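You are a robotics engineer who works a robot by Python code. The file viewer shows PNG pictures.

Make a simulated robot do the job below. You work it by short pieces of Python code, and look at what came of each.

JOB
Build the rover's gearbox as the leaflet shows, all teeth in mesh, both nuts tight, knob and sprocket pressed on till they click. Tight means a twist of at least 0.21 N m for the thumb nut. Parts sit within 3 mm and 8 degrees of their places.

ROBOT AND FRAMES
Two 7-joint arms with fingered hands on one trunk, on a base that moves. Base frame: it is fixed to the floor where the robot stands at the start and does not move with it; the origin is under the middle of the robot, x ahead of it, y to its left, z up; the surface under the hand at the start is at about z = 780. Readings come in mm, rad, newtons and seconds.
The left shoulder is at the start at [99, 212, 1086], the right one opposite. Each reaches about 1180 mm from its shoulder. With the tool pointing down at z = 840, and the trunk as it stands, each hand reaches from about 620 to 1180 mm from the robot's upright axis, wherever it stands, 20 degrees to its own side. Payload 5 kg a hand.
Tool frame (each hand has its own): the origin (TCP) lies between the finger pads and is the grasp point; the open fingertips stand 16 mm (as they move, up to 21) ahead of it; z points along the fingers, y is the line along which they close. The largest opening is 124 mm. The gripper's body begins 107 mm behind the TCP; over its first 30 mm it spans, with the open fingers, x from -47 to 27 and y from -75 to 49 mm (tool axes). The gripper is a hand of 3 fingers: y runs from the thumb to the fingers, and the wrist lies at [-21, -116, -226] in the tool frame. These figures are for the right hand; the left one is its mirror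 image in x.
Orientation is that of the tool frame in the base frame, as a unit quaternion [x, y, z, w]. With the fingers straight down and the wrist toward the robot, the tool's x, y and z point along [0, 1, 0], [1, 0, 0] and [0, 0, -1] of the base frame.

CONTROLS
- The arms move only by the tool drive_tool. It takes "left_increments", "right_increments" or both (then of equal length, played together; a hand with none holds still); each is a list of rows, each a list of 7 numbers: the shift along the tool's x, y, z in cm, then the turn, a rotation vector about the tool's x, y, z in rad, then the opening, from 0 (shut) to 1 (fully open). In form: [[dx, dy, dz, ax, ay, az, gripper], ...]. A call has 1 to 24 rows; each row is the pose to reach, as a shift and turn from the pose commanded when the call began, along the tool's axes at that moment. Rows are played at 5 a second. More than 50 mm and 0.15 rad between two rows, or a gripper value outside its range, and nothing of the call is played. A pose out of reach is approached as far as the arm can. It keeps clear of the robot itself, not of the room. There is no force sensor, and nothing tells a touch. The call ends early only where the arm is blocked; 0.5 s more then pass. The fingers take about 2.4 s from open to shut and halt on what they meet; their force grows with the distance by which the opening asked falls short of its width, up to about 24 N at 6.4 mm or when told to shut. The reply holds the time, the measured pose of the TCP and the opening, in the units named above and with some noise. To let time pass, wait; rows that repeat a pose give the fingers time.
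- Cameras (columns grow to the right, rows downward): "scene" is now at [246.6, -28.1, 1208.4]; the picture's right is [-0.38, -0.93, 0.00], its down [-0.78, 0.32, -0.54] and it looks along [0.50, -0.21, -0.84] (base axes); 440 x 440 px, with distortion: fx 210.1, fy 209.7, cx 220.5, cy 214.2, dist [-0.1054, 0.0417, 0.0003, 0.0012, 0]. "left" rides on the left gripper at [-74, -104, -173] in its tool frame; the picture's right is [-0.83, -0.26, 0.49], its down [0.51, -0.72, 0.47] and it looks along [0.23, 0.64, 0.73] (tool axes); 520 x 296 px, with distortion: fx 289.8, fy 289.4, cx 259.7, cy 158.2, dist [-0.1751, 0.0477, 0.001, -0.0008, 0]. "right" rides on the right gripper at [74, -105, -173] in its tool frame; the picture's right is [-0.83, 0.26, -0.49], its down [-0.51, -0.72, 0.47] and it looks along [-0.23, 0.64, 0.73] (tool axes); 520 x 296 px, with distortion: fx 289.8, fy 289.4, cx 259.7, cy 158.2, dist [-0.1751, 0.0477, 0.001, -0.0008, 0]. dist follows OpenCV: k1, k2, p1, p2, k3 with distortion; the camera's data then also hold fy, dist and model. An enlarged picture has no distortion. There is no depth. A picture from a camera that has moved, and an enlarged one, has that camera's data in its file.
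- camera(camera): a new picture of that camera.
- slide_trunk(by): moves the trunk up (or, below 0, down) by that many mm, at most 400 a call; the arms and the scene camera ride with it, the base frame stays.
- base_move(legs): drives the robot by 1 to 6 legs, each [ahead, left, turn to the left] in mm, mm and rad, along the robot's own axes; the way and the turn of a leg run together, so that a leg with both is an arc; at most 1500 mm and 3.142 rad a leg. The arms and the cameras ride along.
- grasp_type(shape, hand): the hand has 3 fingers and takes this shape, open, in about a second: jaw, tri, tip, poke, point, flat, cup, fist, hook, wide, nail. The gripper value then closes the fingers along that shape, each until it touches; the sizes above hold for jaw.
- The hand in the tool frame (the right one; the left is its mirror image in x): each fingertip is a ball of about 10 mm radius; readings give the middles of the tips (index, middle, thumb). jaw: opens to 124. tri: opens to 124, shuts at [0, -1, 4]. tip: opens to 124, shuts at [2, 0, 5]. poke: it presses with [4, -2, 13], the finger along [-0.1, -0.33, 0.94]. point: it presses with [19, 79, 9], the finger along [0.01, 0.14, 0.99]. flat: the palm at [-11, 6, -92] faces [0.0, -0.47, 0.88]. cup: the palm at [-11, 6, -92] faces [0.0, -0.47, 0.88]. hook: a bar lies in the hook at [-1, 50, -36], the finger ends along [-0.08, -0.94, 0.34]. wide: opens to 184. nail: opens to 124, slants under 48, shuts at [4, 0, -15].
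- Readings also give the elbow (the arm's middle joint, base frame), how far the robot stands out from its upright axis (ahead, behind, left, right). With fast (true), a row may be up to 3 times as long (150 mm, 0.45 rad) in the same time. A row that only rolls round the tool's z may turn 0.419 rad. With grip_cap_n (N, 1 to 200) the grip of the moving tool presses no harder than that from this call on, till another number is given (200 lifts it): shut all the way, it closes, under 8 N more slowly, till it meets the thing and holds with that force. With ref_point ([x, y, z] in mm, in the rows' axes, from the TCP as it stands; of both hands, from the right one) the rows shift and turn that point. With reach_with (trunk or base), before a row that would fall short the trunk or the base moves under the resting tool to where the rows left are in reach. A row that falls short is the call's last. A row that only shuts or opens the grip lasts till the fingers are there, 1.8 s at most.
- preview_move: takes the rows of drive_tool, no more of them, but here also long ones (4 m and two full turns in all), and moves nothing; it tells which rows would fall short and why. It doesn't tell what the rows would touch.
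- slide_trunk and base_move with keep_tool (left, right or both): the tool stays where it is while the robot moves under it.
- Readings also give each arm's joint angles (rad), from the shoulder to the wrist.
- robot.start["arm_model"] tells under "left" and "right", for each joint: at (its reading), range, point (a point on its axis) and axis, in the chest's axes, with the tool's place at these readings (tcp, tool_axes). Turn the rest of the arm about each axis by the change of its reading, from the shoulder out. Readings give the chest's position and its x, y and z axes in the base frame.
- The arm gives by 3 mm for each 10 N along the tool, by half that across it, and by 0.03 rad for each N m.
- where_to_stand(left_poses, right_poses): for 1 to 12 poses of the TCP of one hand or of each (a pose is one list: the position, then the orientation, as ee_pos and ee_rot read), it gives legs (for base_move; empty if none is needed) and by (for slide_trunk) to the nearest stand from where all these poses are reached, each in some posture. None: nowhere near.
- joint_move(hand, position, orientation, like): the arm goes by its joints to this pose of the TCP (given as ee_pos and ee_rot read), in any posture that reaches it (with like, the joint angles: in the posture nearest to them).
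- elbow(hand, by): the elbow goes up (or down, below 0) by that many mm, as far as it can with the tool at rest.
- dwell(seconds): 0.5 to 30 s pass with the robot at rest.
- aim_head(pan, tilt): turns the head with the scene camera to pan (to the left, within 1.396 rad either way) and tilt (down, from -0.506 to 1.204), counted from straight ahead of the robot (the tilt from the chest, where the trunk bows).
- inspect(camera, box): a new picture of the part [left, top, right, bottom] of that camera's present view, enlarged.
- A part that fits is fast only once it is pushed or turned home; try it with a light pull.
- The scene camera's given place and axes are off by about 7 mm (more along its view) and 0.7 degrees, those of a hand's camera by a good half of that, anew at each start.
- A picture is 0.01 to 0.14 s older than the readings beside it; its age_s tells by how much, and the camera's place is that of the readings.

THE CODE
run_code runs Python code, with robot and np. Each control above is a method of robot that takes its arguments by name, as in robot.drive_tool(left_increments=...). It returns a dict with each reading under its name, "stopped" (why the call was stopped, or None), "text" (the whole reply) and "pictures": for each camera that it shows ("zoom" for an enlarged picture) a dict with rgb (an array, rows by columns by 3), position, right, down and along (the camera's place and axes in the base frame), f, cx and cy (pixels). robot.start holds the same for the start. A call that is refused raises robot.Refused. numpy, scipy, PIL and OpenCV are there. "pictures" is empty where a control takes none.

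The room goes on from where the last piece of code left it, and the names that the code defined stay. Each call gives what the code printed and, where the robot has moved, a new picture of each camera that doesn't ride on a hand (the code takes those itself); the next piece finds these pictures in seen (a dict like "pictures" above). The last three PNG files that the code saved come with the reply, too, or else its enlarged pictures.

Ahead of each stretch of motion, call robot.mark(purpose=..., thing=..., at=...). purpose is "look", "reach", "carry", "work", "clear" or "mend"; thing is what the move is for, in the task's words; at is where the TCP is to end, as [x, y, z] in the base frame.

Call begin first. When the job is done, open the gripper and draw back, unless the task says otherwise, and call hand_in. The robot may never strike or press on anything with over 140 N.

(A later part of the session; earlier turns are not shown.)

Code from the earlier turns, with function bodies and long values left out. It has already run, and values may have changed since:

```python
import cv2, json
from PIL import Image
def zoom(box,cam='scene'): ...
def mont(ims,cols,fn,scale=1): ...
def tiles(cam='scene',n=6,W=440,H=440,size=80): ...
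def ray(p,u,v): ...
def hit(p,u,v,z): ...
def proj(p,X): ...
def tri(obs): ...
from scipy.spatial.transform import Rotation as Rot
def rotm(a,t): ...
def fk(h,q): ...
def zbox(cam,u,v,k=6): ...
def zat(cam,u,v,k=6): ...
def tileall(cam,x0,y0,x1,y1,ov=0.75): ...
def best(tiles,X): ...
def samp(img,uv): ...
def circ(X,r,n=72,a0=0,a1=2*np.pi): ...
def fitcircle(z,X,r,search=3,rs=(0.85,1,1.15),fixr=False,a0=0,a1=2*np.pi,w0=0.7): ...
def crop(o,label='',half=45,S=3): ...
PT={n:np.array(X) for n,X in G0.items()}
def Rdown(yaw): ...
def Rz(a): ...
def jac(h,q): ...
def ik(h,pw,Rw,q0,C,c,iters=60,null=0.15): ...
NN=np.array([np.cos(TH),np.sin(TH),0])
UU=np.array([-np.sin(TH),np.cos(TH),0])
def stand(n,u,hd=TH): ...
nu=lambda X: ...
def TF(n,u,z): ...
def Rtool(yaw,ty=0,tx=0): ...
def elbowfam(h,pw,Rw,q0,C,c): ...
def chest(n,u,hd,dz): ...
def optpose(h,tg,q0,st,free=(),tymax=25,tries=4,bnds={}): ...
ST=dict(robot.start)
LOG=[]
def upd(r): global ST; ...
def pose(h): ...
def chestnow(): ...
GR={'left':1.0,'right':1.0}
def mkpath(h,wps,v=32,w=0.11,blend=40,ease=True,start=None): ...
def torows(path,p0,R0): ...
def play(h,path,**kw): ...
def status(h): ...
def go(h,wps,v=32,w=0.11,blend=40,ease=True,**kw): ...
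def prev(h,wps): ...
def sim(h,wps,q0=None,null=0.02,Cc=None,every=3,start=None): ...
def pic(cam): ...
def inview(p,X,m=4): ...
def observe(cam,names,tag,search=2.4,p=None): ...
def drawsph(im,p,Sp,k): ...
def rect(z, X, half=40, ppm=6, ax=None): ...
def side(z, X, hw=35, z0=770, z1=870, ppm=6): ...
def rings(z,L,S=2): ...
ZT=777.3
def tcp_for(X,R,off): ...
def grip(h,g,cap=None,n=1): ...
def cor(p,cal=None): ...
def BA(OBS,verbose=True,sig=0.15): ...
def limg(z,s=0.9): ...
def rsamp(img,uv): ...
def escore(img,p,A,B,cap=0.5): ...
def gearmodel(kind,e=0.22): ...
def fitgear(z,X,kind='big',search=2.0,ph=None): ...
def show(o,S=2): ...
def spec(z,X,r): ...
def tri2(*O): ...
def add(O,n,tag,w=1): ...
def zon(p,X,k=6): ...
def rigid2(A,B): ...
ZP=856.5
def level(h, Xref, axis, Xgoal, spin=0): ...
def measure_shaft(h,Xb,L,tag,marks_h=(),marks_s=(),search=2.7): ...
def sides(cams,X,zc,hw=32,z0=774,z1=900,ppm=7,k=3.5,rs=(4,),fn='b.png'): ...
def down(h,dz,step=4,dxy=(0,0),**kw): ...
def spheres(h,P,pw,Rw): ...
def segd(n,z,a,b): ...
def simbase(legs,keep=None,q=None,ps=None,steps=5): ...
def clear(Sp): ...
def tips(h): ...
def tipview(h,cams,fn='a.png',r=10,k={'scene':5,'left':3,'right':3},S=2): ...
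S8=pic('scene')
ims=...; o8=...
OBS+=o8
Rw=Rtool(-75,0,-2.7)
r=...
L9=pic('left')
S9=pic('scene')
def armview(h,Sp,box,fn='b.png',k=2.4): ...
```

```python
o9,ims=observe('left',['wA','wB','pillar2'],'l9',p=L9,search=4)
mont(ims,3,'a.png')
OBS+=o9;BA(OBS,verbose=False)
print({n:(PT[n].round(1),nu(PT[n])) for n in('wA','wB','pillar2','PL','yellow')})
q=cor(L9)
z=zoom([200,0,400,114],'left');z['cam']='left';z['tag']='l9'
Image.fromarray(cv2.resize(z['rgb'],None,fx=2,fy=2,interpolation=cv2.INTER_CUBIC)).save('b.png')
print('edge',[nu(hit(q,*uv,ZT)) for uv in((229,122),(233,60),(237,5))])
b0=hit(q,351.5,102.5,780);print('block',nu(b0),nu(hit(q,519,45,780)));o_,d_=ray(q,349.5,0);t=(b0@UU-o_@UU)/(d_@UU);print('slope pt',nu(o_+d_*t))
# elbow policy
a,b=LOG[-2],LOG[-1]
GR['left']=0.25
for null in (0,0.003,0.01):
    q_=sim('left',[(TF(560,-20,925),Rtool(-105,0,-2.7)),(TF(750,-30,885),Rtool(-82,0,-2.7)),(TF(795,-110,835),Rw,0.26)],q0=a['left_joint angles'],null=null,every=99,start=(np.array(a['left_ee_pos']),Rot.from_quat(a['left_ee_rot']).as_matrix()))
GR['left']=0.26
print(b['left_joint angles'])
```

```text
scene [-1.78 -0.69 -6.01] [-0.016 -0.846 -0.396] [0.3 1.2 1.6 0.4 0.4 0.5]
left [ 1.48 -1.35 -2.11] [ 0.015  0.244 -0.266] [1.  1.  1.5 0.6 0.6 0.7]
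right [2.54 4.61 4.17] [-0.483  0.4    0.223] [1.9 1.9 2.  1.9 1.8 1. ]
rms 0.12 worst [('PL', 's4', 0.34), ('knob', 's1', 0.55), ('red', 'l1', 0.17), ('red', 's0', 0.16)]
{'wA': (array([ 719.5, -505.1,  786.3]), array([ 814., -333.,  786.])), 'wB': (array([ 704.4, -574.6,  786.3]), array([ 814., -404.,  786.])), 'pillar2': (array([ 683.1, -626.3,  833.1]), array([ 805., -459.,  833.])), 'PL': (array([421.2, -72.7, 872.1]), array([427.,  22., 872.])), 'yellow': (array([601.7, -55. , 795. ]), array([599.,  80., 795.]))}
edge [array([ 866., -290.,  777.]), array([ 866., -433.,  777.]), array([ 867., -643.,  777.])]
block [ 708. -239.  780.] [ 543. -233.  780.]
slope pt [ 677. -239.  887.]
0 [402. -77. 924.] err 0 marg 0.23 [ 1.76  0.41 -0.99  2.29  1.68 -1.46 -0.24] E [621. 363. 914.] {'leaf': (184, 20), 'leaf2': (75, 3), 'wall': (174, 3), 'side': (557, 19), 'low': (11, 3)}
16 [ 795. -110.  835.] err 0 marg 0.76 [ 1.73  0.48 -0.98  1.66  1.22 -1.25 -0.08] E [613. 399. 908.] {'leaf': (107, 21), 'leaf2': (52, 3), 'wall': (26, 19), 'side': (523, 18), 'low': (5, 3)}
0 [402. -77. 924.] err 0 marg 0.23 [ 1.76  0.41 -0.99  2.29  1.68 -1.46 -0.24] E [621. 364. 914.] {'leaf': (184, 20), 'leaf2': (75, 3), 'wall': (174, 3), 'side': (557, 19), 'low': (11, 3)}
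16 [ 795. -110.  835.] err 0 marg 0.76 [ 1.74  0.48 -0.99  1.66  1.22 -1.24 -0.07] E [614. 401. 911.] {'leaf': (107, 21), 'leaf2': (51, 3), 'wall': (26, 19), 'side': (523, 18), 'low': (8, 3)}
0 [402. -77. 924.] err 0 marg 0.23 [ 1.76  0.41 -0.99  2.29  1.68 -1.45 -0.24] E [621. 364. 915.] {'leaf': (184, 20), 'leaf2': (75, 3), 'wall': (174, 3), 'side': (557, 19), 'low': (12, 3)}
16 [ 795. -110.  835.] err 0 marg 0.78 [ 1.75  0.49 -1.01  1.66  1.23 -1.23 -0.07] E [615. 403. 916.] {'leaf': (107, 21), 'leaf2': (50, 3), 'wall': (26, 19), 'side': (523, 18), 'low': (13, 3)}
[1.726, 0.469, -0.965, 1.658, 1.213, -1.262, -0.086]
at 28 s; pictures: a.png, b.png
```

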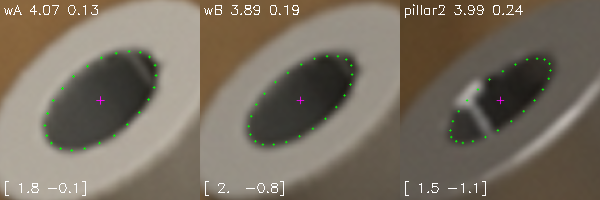

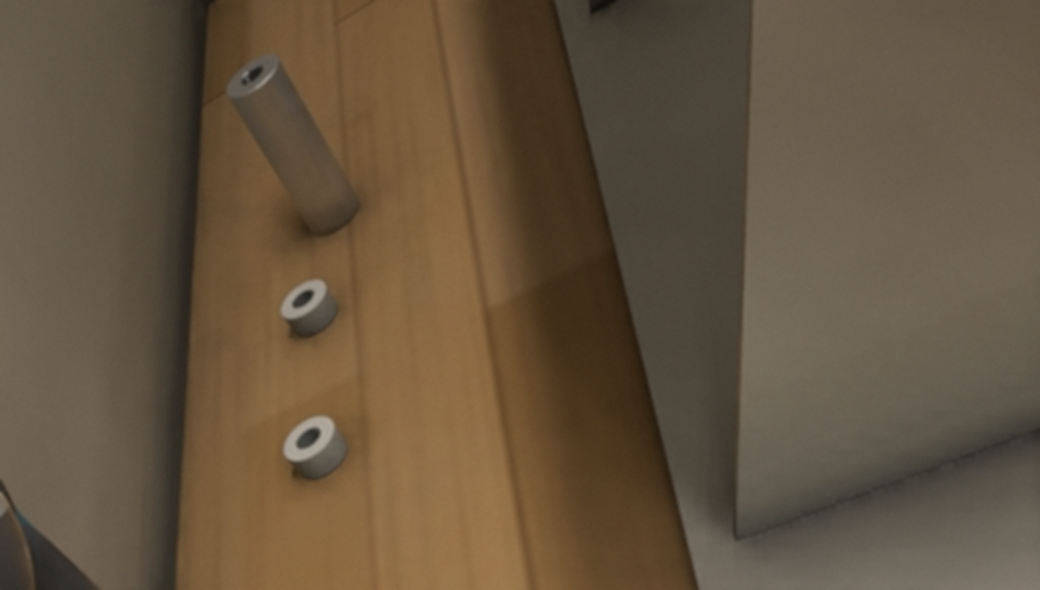

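```python
def clear(Sp):
    n=Sp[:,:3]@NN;u=Sp[:,:3]@UU;z=Sp[:,2];r=Sp[:,3]
    db=segd(n,z,(526,780),(681,1044));dk=segd(n,z,(711,780),(649,990))
    du=np.maximum(np.maximum(u+149,-581-u),0);duk=np.maximum(np.minimum(abs(u+241),abs(u+489))-6,0)
    dl=np.minimum(np.hypot(db,du),np.hypot(dk,duk))-r
    return dict(leaf=dl,leaf2=np.hypot(segd(n,z,(642,780),(797,1044)),np.maximum(478-u,0))-r,wall=866-n-r,side=u+695-r,low=np.r_[z[:10]-r[:10]-np.where(n[:10]+r[:10]>280,np.where(u[:10]+r[:10]>520,835,815),0)])
def spheres(h,P,pw,Rw):
    S,E,W=P[1],P[3],P[5]; sg=1 if h=='right' else -1; L=[]
    for t,r in ((.3,80),(.55,75),(.8,62),(1,68)): L.append((*(S+(E-S)*t),r))
    for t,r in ((.2,50),(.46,72),(.57,77),(.68,72),(.87,44),(1,52)): L.append((*(E+(W-E)*t),r))
    for x,y,zz,r in ((-21,-83,-182,36),(-15,-50,-140,34),(-10,-15,-120,34),(-5,28,-92,30),(74,-105,-178,20),(45,-100,-180,15),(5,-50,-85,24),(0,-50,-55,15),(9,52,-50,13),(-16,52,-50,13),(0,-35,-22,13),(9,50,-25,12),(-16,50,-25,12)):
        L.append((*(pw+Rw@[sg*x,y,zz]),r))
    return np.array(L)
_sim=sim
def sim(h,wps,**k): k.setdefault('null',0);return _sim(h,wps,**k)
ZT=777.1
for yaw in(-75,-72):
    Rw=Rtool(yaw,0,-2.7);tg=tcp_for(np.r_[PT['wA'][:2],ZT+9.8],Rw,[3.0,0.5,4.8]);print(nu(tg))
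    sim('left',[(tg+TF(-6,110,30),Rw),(tg+[0,0,24],),(tg,)],every=2)
```

```text
[ 810. -333.  792.]
0 [ 796. -122.  833.] err 0 marg 0.75 [ 1.73  0.45 -0.97  1.64  1.2  -1.26 -0.08] E [614. 386. 905.] {'leaf': (101, 14), 'leaf2': (59, 3), 'wall': (29, 19), 'side': (509, 18), 'low': (22, 3)}
2 [ 801. -178.  827.] err 0 marg 0.75 [ 1.76  0.35 -1.    1.54  1.16 -1.24 -0.07] E [621. 335. 907.] {'leaf': (52, 14), 'leaf2': (97, 3), 'wall': (24, 19), 'side': (454, 18), 'low': (24, 3)}
4 [ 805. -234.  821.] err 0 marg 0.64 [ 1.78  0.24 -1.03  1.42  1.13 -1.21 -0.08] E [623. 283. 913.] {'leaf': (26, 14), 'leaf2': (144, 3), 'wall': (20, 19), 'side': (398, 18), 'low': (30, 3)}
6 [ 808. -290.  818.] err 0 marg 0.53 [ 1.81  0.13 -1.05  1.29  1.11 -1.18 -0.09] E [621. 229. 924.] {'leaf': (30, 14), 'leaf2': (198, 3), 'wall': (17, 19), 'side': (342, 18), 'low': (41, 3)}
8 [ 810. -333.  802.] err 0 marg 0.44 [ 1.83  0.04 -1.07  1.16  1.09 -1.14 -0.12] E [612. 185. 928.] {'leaf': (30, 7), 'leaf2': (241, 3), 'wall': (14, 19), 'side': (299, 18), 'low': (45, 3)}
9 [ 810. -333.  792.] err 0 marg 0.44 [ 1.81  0.04 -1.07  1.15  1.09 -1.13 -0.12] E [610. 186. 923.] {'leaf': (31, 14), 'leaf2': (241, 3), 'wall': (14, 19), 'side': (299, 18), 'low': (40, 3)}
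[ 810. -333.  792.]
0 [ 796. -122.  833.] err 0 marg 0.75 [ 1.73  0.45 -0.97  1.64  1.2  -1.26 -0.08] E [614. 386. 905.] {'leaf': (100, 14), 'leaf2': (59, 3), 'wall': (29, 19), 'side': (509, 18), 'low': (22, 3)}
2 [ 801. -178.  827.] err 0 marg 0.75 [ 1.75  0.35 -1.01  1.55  1.14 -1.24 -0.03] E [621. 336. 907.] {'leaf': (48, 14), 'leaf2': (97, 3), 'wall': (23, 19), 'side': (454, 18), 'low': (24, 3)}
4 [ 805. -234.  821.] err 0 marg 0.64 [ 1.78  0.24 -1.03  1.44  1.09 -1.21 -0.01] E [623. 284. 912.] {'leaf': (21, 14), 'leaf2': (143, 3), 'wall': (18, 19), 'side': (398, 18), 'low': (29, 3)}
6 [ 808. -290.  818.] err 0 marg 0.53 [ 1.81  0.13 -1.05  1.3   1.07 -1.18 -0.02] E [620. 230. 922.] {'leaf': (26, 14), 'leaf2': (196, 3), 'wall': (14, 19), 'side': (342, 18), 'low': (39, 3)}
8 [ 810. -333.  802.] err 0 marg 0.44 [ 1.82  0.04 -1.07  1.18  1.05 -1.14 -0.05] E [612. 187. 926.] {'leaf': (28, 7), 'leaf2': (240, 3), 'wall': (12, 19), 'side': (299, 18), 'low': (43, 3)}
9 [ 810. -333.  792.] err 0 marg 0.44 [ 1.81  0.04 -1.08  1.17  1.04 -1.13 -0.05] E [610. 187. 922.] {'leaf': (27, 14), 'leaf2': (239, 3), 'wall': (12, 19), 'side': (299, 18), 'low': (39, 3)}
at 28 s; pictures: none, as the robot has not moved
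```

```python
Rw=Rtool(-76,0,-2.7);tg=tcp_for(np.r_[PT['wA'][:2],ZT+9.8],Rw,[3.0,0.5,4.8])
r=go('left',[(tg+TF(-6,110,30),Rw),(tg+[0,0,20],)],v=22,blend=40)
L10=pic('left');L10['tag']='l10'
Image.fromarray(cv2.resize(L10['rgb'],None,fx=2,fy=2,interpolation=cv2.INTER_CUBIC)).save('a.png')
o10,ims=observe('left',['wA','wB','pillar2'],'l10',p=L10,search=3)
mont(ims,3,'b.png');print(tg)
```

```text
left p [ 715.4 -505.5  811.6] nu [ 809.6 -334.4] yaw -75.9 tilt [0.08 2.75] open 31.3 q [ 1.838  0.031 -1.058  1.152  1.105 -1.15  -0.136] E [614. 184. 932.] {'leaf': (28, 7), 'leaf2': (243, 3), 'wall': (14, 9), 'side': (297, 18), 'low': (49, 3)}
[ 716.48647092 -504.41721596  791.67111817]
at 31 s; pictures: scene, a.png, b.png
```

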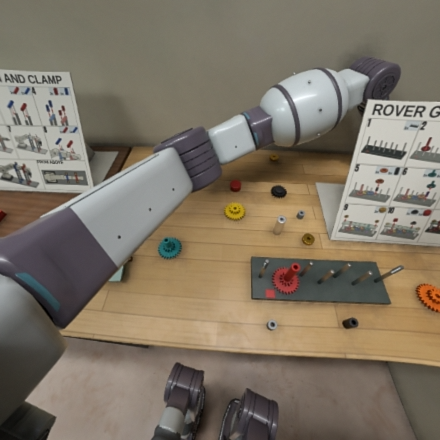

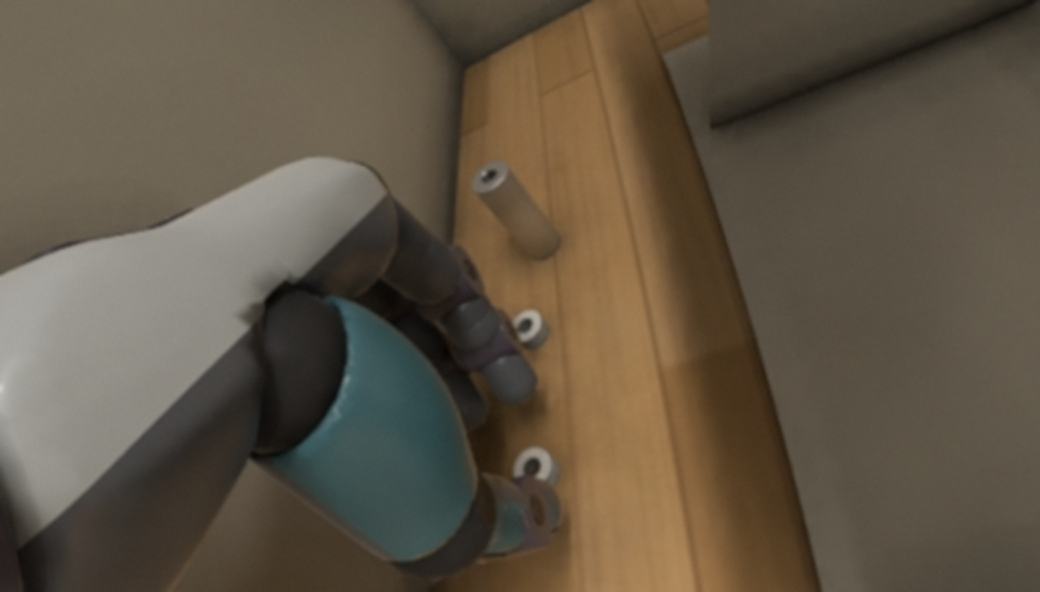

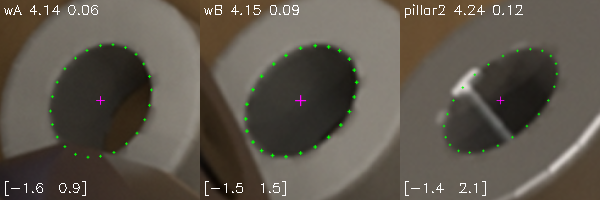

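```python
OBS+=o10
Xw=np.r_[PT['wA'][:2],ZT+9.8]+TF(-1.1,0,0)
tg=tcp_for(Xw,Rw,[3.0,-0.3,4.8])+[0,0,0.6]
r=go('left',[(tg,Rw,0.22)],v=8);print(tg,ST['left_fingertips'],tips('left').round(1))
L11=pic('left');L11['tag']='l11'
o11,ims=observe('left',['wA','wB','pillar2'],'l11',p=L11,search=3)
mont(ims,3,'b.png')
tipview('left',(L11,),k={'left':4})
p,R=pose('left');print(R.T@(o11[0]['X']-p))
```

```text
left p [ 716.  -504.1  797.6] nu [ 809.9 -332.9] yaw -75.9 tilt [0.2  2.64] open 28.5 q [ 1.827  0.037 -1.075  1.147  1.107 -1.129 -0.14 ] E [612. 187. 927.] {'leaf': (33, 14), 'leaf2': (240, 3), 'wall': (14, 9), 'side': (299, 18), 'low': (44, 3)}
[ 715.43054197 -504.97244926  792.30880334] [[-7.7, 22.4, 4.5], [16.1, 24.0, 4.5], [-0.2, -24.6, 2.9]] [[ 708.8 -526.8  794.1]
 [ 732.6 -527.9  794.3]
 [ 715.3 -479.7  793.6]]
[ 3.24549368 -1.10634383 11.31138706]
at 32 s; pictures: scene, b.png, a.png
```

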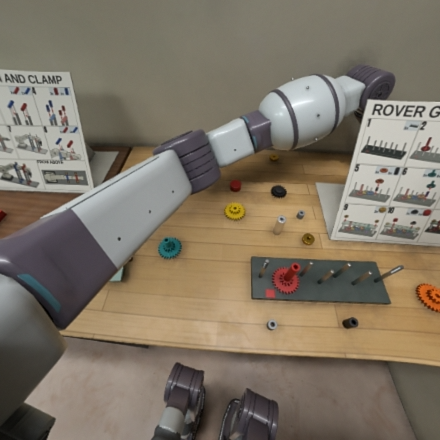

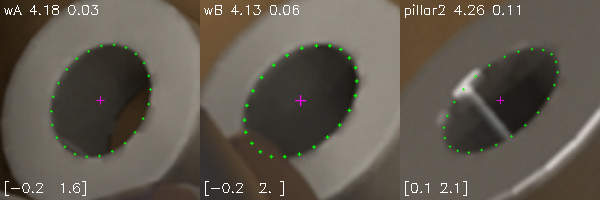

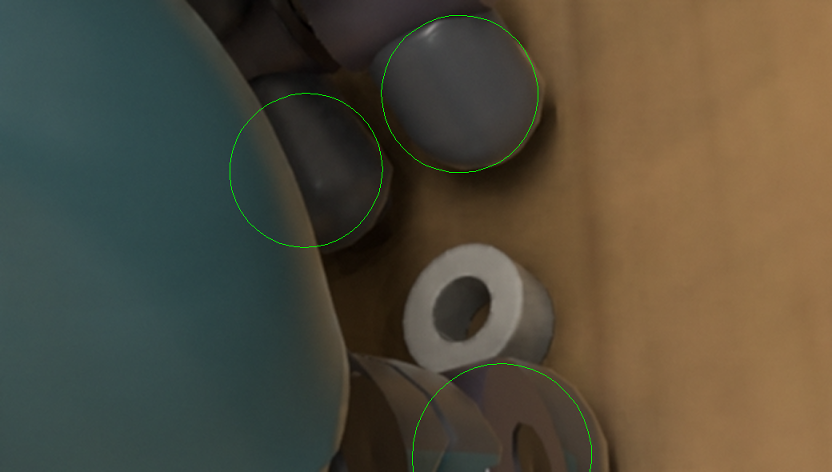

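```python
print(r['text'])
r2=robot.camera(camera='left');print(r2['text']);print(r2['pictures']['left']['position'],L11['position'])
T=tips('left');z=zon(L11,T[0]*0.5+T[1]*0.5-[0,0,5],6)
im=np.clip((cv2.resize(z['rgb'],None,fx=2,fy=2,interpolation=cv2.INTER_CUBIC)/255.)**0.6*255,0,255).astype(np.uint8)
Image.fromarray(im).save('a.png')
S=pic('scene');armview('left',S,[300,40,420,160])
```

```text
time_s: 32.4
left_ee_pos: [716.0, -504.1, 797.6]
left_ee_rot: [1.0, 0.011, 0.002, 0.023]
left_opening: 28.5
left_shape: jaw
left_fingertips: [[-7.7, 22.4, 4.5], [16.1, 24.0, 4.5], [-0.2, -24.6, 2.9]]
left_joint angles: [1.827, 0.037, -1.075, 1.147, 1.107, -1.129, -0.14]
left_elbow: [640.7, 41.4, 926.5]
right_ee_pos: [452.0, -519.1, 1093.5]
right_ee_rot: [0.853, 0.523, 0.0, 0.0]
right_opening: 123.7
right_shape: jaw
right_fingertips: [[9.0, 70.9, 4.0], [-15.2, 72.0, 4.1], [0.1, -71.9, 2.1]]
right_joint angles: [1.742, 1.178, -0.428, 2.087, -1.845, 1.799, -2.484]
right_elbow: [20.5, -589.1, 1030.0]
left joints allow a turn about the tool's z of: [0.873, -2.269]
trunk travel left (down, up): [-276.0, 287.0]
robot x, y, heading: [56.9, 117.4, -0.468]
stands out: [929.0, 298.0, 293.0, 743.0]
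chest position: [130.8, 83.1, 1098.2]
chest axes: [[0.7197, -0.3671, -0.5893], [0.4542, 0.8909, -0.0002], [0.5251, -0.2676, 0.8079]]
head pan, tilt: [0.3, 0.949]
taken
[ 639.7 -393.   964.6] [ 639.7 -393.   964.6]
at 32 s; pictures: a.png, b.png
```

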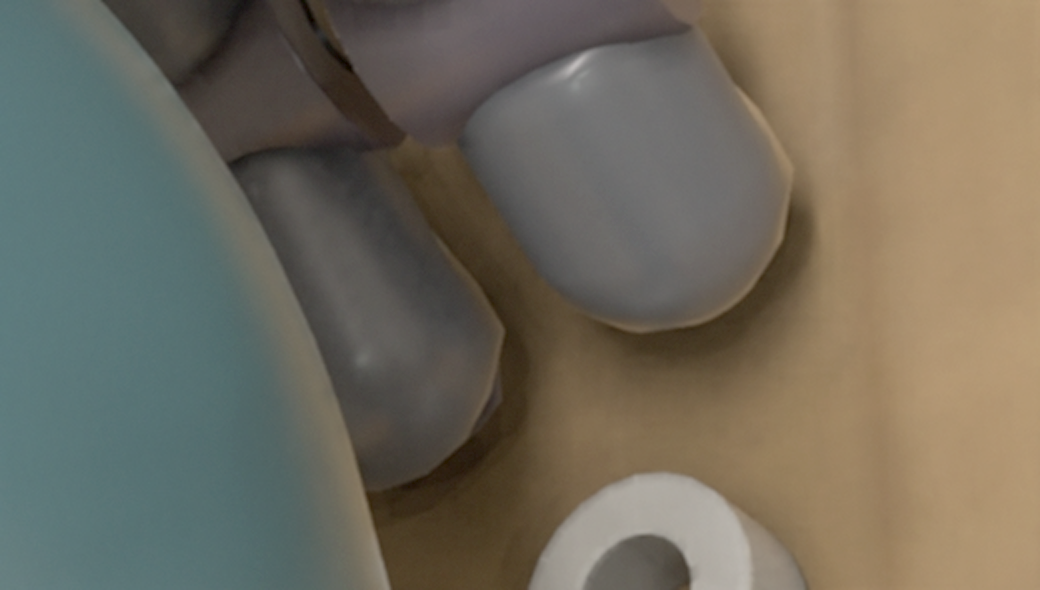

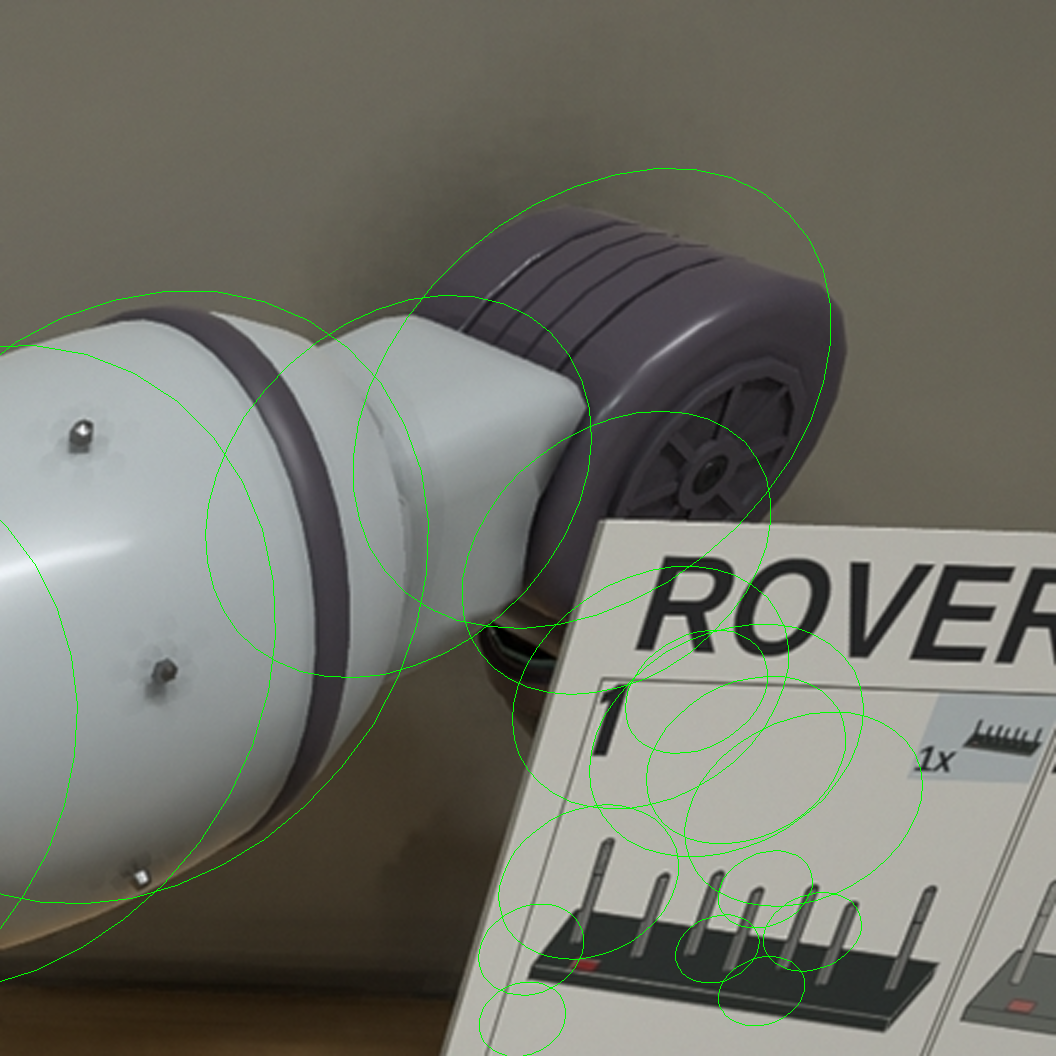

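```python
r=upd(robot.aim_head(pan=-0.15,tilt=0.9))
S=pic('scene');T=tips('right');ims=[]
for i in(2,0):
    z=zon(S,T[i],6);u,v=proj(cor(z),T[i])[0];S_=6;half=60
    im=crop(dict(z=z,u=u,v=v),half=half,S=S_);im=np.clip((im/255.)**0.6*255,0,255).astype(np.uint8)
    q=dict(cor(z));q['cx']=q['cx']-(u-half);q['cy']=q['cy']-(v-half);drawsph(im,q,np.c_[T,[10]*3],S_);ims.append(im)
mont(ims,2,'a.png');print(T,cor(S)['position'])
```

```text
[[ 519.16984112 -543.43666248 1089.5       ]
 [ 509.17394225 -565.50319836 1089.4       ]
 [ 387.86636608 -486.59963721 1091.4       ]] [ 279.44481156   -4.38879865 1221.53812704]
at 34 s; pictures: scene, a.png
```

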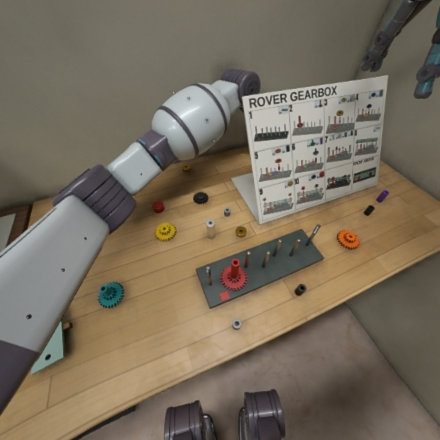

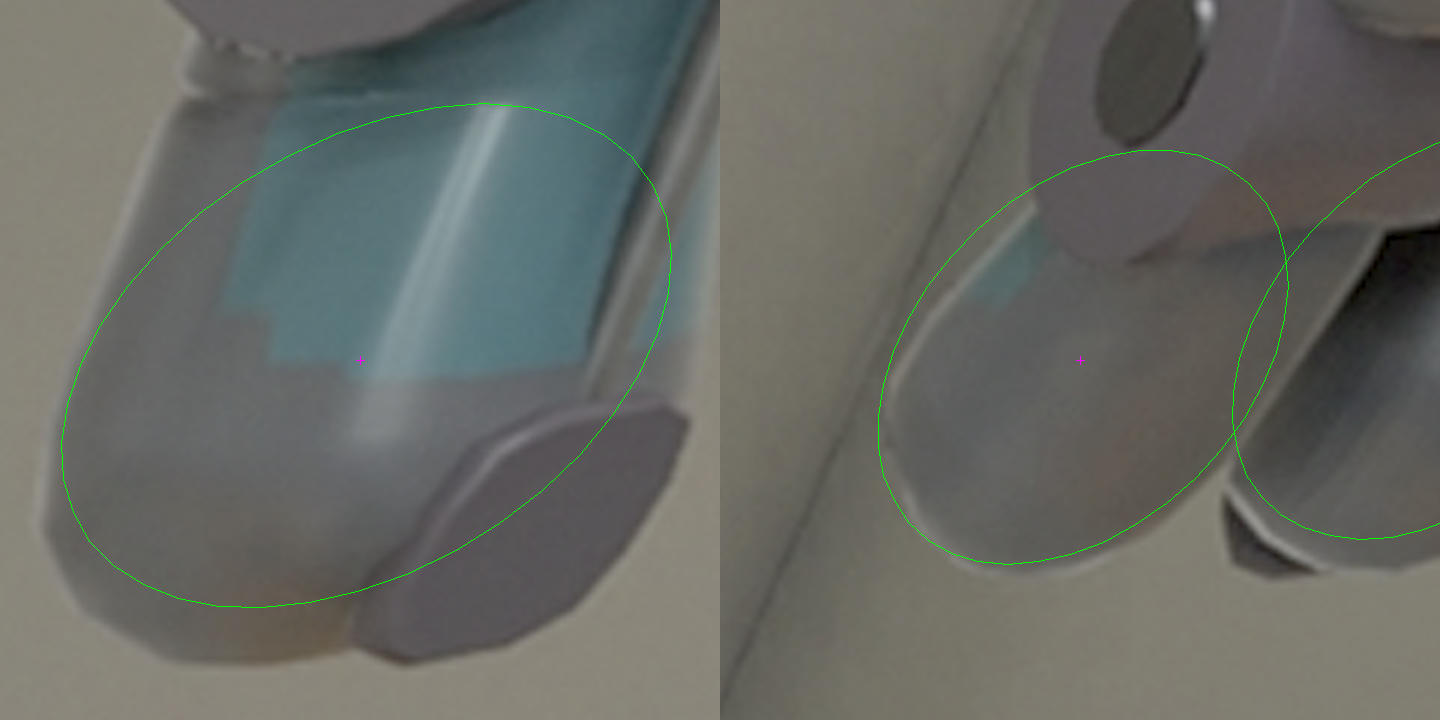

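```python
robot.mark(purpose='mend',thing='white spacer',at=(pose('left')[0]+TF(-6,0,22)).tolist())
p,R=pose('left')
go('left',[(p+[0,0,8],),(p+TF(-6,0,28),)],v=14,blend=10)
r=upd(robot.grasp_type(shape='nail',hand='left'));GR['left']=1;print(ST['left_fingertips'],ST['left_opening'])
grip('left',0.22)
L=pic('left');tipview('left',(L,),k={'left':2.6});status('left')
```

```text
left p [ 710.4 -503.1  821.3] nu [ 804.2 -333.2] yaw -75.9 tilt [-0.26  3.09] open 28.3 q [ 1.843  0.04  -1.059  1.178  1.11  -1.157 -0.115] E [615. 188. 935.] {'leaf': (26, 7), 'leaf2': (240, 3), 'wall': (19, 9), 'side': (299, 18), 'low': (52, 3)}
[[0.2, 70.3, 3.8], [13.4, -3.9, -54.7], [-0.2, -70.3, 2.8]] 111.7
left open 26.3 [[-5.3, 20.9, -14.9], [13.3, -4.4, -57.8], [-3.3, -24.2, -16.2]] [710.5, -503.2, 821.2] t 38.7
left p [ 710.5 -503.2  821.2] nu [ 804.3 -333.3] yaw -75.9 tilt [-0.26  3.09] open 26.3 q [ 1.843  0.04  -1.059  1.178  1.11  -1.157 -0.115] E [615. 187. 935.] {'leaf': (26, 7), 'leaf2': (240, 3), 'wall': (19, 9), 'side': (299, 18), 'low': (52, 3)}
at 39 s; pictures: scene, a.png
```

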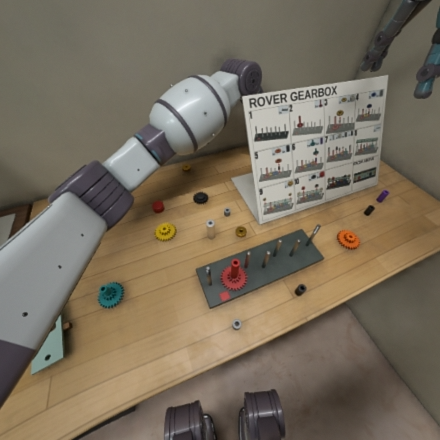

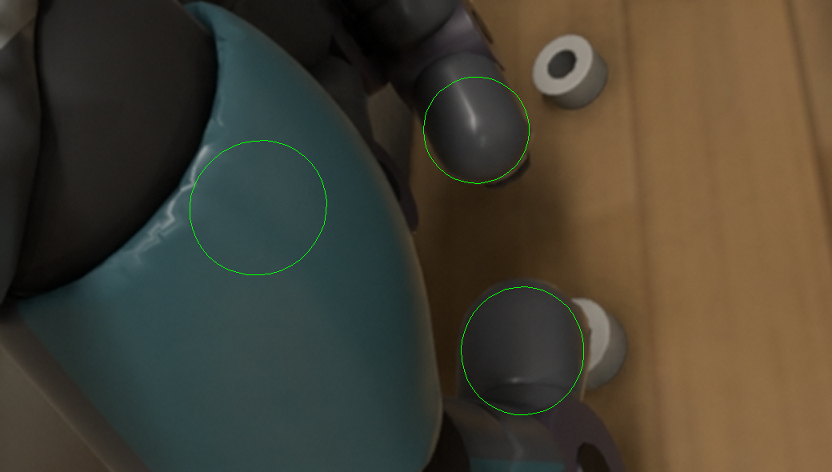

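```python
NAIL=np.array([-4.2,-1.0,-15.3])
Rw=Rtool(-77,4,0)
Xw=np.r_[PT['wA'][:2],ZT+12]+TF(-0.8,0.8,0)
tg=tcp_for(Xw,Rw,NAIL);print(tg,nu(tg))
sim('left',[(tg+[0,0,22],Rw),(tg+[0,0,4],)],every=2)
robot.mark(purpose='reach',thing='white spacer',at=tg.tolist())
r=go('left',[(tg+[0,0,24],Rw),(tg+[0,0,4],)],v=12,blend=15)
L12=pic('left');L12['tag']='l12'
o12,ims=observe('left',['wA','wB','pillar2'],'l12',p=L12,search=3)
mont(ims,3,'b.png');tipview('left',(L12,),k={'left':4})
p,R=pose('left');print(R.T@(o12[0]['X']-p),ST['left_fingertips'],tips('left').round(1))
```

```text
[ 724.15862887 -505.1040706   774.13024722] [ 818. -332.  774.]
0 [ 814. -332.  801.] err 0 marg 0.43 [ 1.85  0.02 -1.09  1.14  1.08 -1.15 -0.15] E [614. 180. 936.] {'leaf': (23, 7), 'leaf2': (248, 3), 'wall': (14, 19), 'side': (297, 18), 'low': (53, 3)}
1 [ 818. -332.  778.] err 0 marg 0.42 [ 1.84  0.02 -1.11  1.11  1.07 -1.13 -0.17] E [611. 177. 930.] {'leaf': (27, 7), 'leaf2': (250, 3), 'wall': (11, 22), 'side': (296, 18), 'low': (47, 3)}
left p [ 725.2 -506.3  777. ] nu [ 819.3 -333.1] yaw -77.2 tilt [4.24 0.  ] open 26.7 q [ 1.838  0.021 -1.121  1.115  1.073 -1.126 -0.173] E [611. 177. 932.] {'leaf': (27, 7), 'leaf2': (250, 3), 'wall': (10, 22), 'side': (295, 18), 'low': (49, 3)}
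[-4.04605994 -2.09382649 -9.58665052] [[-5.1, 23.1, -13.4], [12.8, -4.5, -56.7], [-3.3, -24.7, -15.8]] [[ 719.1 -529.4  790. ]
 [ 733.8 -501.8  834.5]
 [ 720.7 -481.6  792.5]]
at 40 s; pictures: scene, b.png, a.png
```

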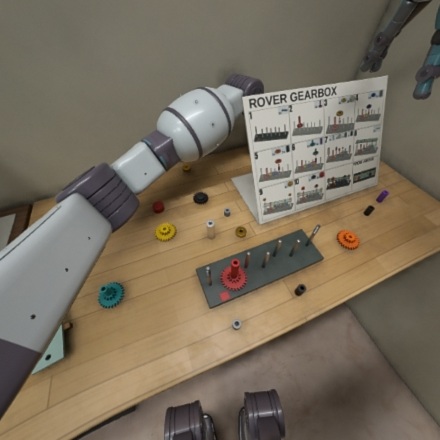

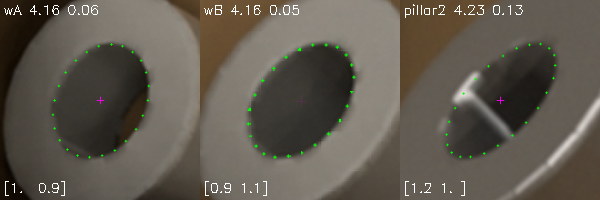

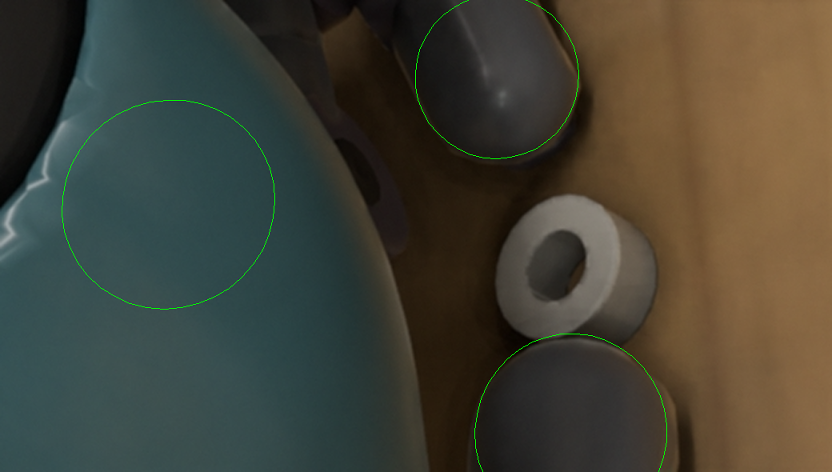

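```python
down('left',3.0,3,dxy=(0,0.6));print(ST['left_fingertips'])
grip('left',0,cap=5,n=2)
L13=pic('left');L13['tag']='l13'
o13,ims=observe('left',['wA','wB','pillar2'],'l13',p=L13,search=3)
mont(ims,3,'b.png');tipview('left',(L13,),k={'left':5},r=1)
p,R=pose('left');print(R.T@(o13[0]['X']-p),ST['left_fingertips'],tips('left').round(1))
```

```text
moved [-0.8  0.5 -1.6] open 27.1
[[-5.1, 23.1, -13.4], [12.8, -4.5, -56.7], [-3.3, -24.7, -15.8]]
left open 10.5 [[-5.5, 13.3, -15.6], [13.4, -3.8, -65.7], [-2.5, -17.8, -17.7]] [725.8, -504.0, 775.8] t 42.5
[ -5.62744426  -1.09605709 -10.89668789] [[-5.5, 13.3, -15.6], [13.4, -3.8, -65.7], [-2.5, -17.8, -17.7]] [[ 719.2 -517.3  791. ]
 [ 734.4 -500.   842.3]
 [ 722.  -486.2  793.2]]
at 43 s; pictures: scene, b.png, a.png
```

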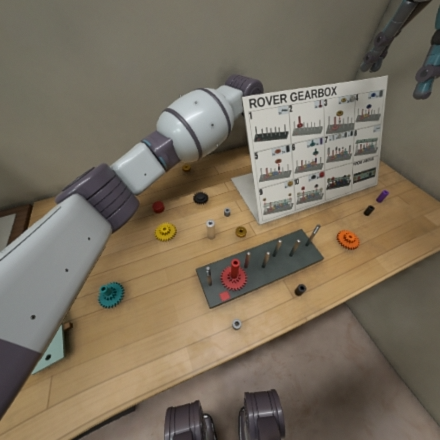

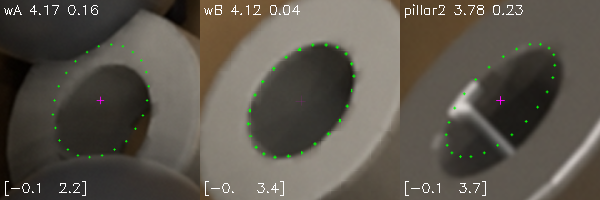

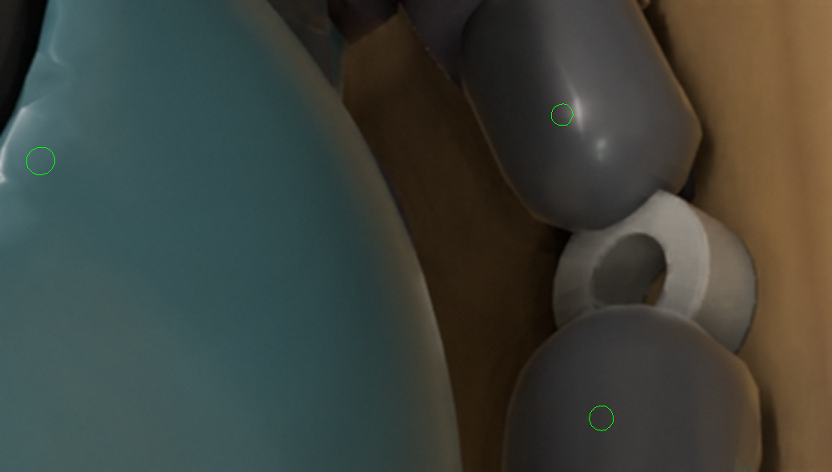

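```python
robot.mark(purpose='carry',thing='white spacer',at=np.r_[PT['P2'][:2],845].tolist())
zb0=zat('left',259,222,6)
down('left',-24,8)
L14=pic('left');zb1=zat('left',259,222,6)
mont([zb0['rgb'],zb1['rgb']],2,'a.png',1.5);print(ST['left_fingertips']);status('left')
```

```text
moved [-0.3 -1.  23.3] open 9.5
[[-5.5, 13.3, -15.6], [13.3, -4.6, -67.6], [-2.5, -17.8, -17.7]]
left p [ 725.5 -505.   799.1] nu [ 819.4 -331.7] yaw -77.2 tilt [4.24 0.11] open 9.5 q [ 1.857  0.023 -1.105  1.126  1.079 -1.154 -0.166] E [615. 178. 941.] {'leaf': (22, 7), 'leaf2': (250, 3), 'wall': (10, 22), 'side': (297, 18), 'low': (58, 3)}
at 44 s; pictures: scene, a.png
```

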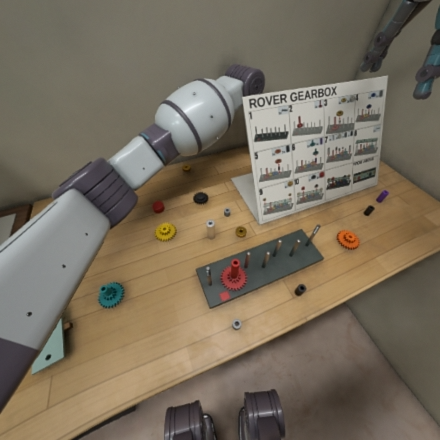

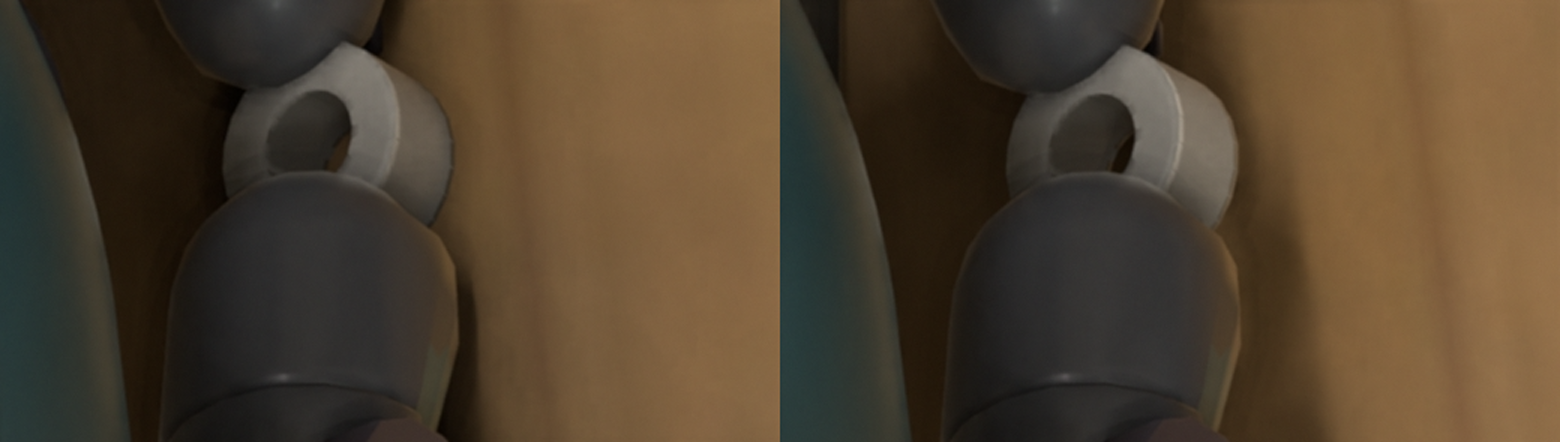

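```python
p,R=pose('left');offW=np.array([-4.7,-1.6,-10.5])  # top centre of the spacer in the tool
Rp=Rtool(-143,4,0);tg=tcp_for(np.r_[PT['P2'][:2],ZP+9+20],Rp,offW)
wps=[(p+TF(-6,100,6),),(TF(800,-110,825),),(TF(750,-30,875),Rtool(-84,4)),(TF(560,-15,905),Rtool(-115,4)),(tg+[0,0,14],Rp),(tg,)]
q=sim('left',wps,every=2)
```

```text
0 [ 819. -318.  800.] err 0 marg 0.45 [ 1.85  0.05 -1.1   1.17  1.08 -1.16 -0.16] E [617. 191. 937.] {'leaf': (31, 7), 'leaf2': (236, 3), 'wall': (11, 22), 'side': (311, 18), 'low': (54, 3)}
2 [ 815. -256.  804.] err 0 marg 0.58 [ 1.82  0.18 -1.09  1.34  1.09 -1.2  -0.13] E [625. 254. 924.] {'leaf': (37, 14), 'leaf2': (173, 3), 'wall': (14, 22), 'side': (372, 18), 'low': (41, 3)}
4 [ 809. -195.  811.] err 0 marg 0.70 [ 1.79  0.3  -1.06  1.48  1.12 -1.23 -0.12] E [626. 313. 916.] {'leaf': (41, 14), 'leaf2': (116, 3), 'wall': (20, 22), 'side': (434, 18), 'low': (33, 3)}
6 [ 803. -134.  821.] err 0 marg 0.75 [ 1.76  0.42 -1.03  1.61  1.16 -1.26 -0.11] E [621. 371. 914.] {'leaf': (85, 14), 'leaf2': (70, 3), 'wall': (27, 22), 'side': (494, 18), 'low': (31, 3)}
8 [782. -81. 843.] err 0 marg 0.71 [ 1.75  0.53 -0.99  1.73  1.23 -1.3  -0.14] E [613. 421. 919.] {'leaf': (117, 12), 'leaf2': (43, 3), 'wall': (48, 9), 'side': (547, 18), 'low': (36, 3)}
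10 [751. -36. 871.] err 0 marg 0.67 [ 1.75  0.62 -0.95  1.85  1.33 -1.34 -0.18] E [603. 464. 929.] {'leaf': (103, 13), 'leaf2': (41, 3), 'wall': (70, 9), 'side': (593, 18), 'low': (26, 3)}
12 [693. -25. 884.] err 0 marg 0.55 [ 1.74  0.65 -0.93  1.96  1.43 -1.37 -0.25] E [598. 479. 929.] {'leaf': (74, 13), 'leaf2': (46, 3), 'wall': (109, 9), 'side': (604, 19), 'low': (26, 3)}
14 [632. -21. 894.] err 0 marg 0.45 [ 1.73  0.66 -0.92  2.06  1.52 -1.4  -0.32] E [595. 484. 928.] {'leaf': (62, 19), 'leaf2': (47, 3), 'wall': (150, 9), 'side': (608, 19), 'low': (25, 3)}
16 [571. -16. 903.] err 0 marg 0.36 [ 1.73  0.65 -0.92  2.16  1.61 -1.43 -0.37] E [596. 481. 927.] {'leaf': (80, 22), 'leaf2': (46, 3), 'wall': (178, 6), 'side': (613, 19), 'low': (24, 3)}
18 [514. -35. 899.] err 0 marg 0.31 [ 1.73  0.58 -0.95  2.2   1.67 -1.46 -0.45] E [605. 447. 918.] {'leaf': (106, 22), 'leaf2': (38, 3), 'wall': (193, 3), 'side': (597, 19), 'low': (35, 3)}
20 [460. -59. 892.] err 0 marg 0.30 [ 1.74  0.48 -1.    2.22  1.71 -1.49 -0.53] E [614. 400. 909.] {'leaf': (142, 20), 'leaf2': (51, 3), 'wall': (184, 3), 'side': (579, 19), 'low': (26, 3)}
22 [436. -69. 875.] err 0 marg 0.29 [ 1.72  0.44 -1.04  2.22  1.7  -1.49 -0.58] E [612. 381. 897.] {'leaf': (140, 20), 'leaf2': (61, 3), 'wall': (186, 3), 'side': (572, 19), 'low': (14, 3)}
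at 44 s; pictures: none, as the robot has not moved
```

```python
r=go('left',wps,v=30,blend=60)
L15=pic('left');L15['tag']='l15';S15=pic('scene');S15['tag']='s15'
p,R=pose('left');Xt=p+R@offW;print(Xt,PT['P2'])
z1=zon(L15,Xt-[0,0,12],4);z2=zon(S15,Xt-[0,0,12],6)
L_=[(Xt,4.15),(Xt,8.1),(Xt-[0,0,9],8.1,(255,0,255)),(PT['P2'],1.9,(255,255,0))]
mont([rings(z1,L_,2),rings(z2,L_,2)],2,'a.png',0.8)
Image.fromarray(cv2.resize(L15['rgb'],None,fx=2,fy=2,interpolation=cv2.INTER_CUBIC)).save('b.png')
```

```text
left p [ 408.8 -165.8  876.3] nu [435.4 -71.1] yaw -142.9 tilt [3.88 0.09] open 9.0 q [ 1.724  0.431 -1.038  2.22   1.702 -1.494 -0.576] E [613. 377. 897.] {'leaf': (139, 20), 'leaf2': (63, 3), 'wall': (185, 3), 'side': (570, 19), 'low': (14, 3)}
[ 408.0531664  -160.21354244  886.45547791] [ 408.88610034 -158.37444264  856.5       ]
at 49 s; pictures: scene, a.png, b.png
```

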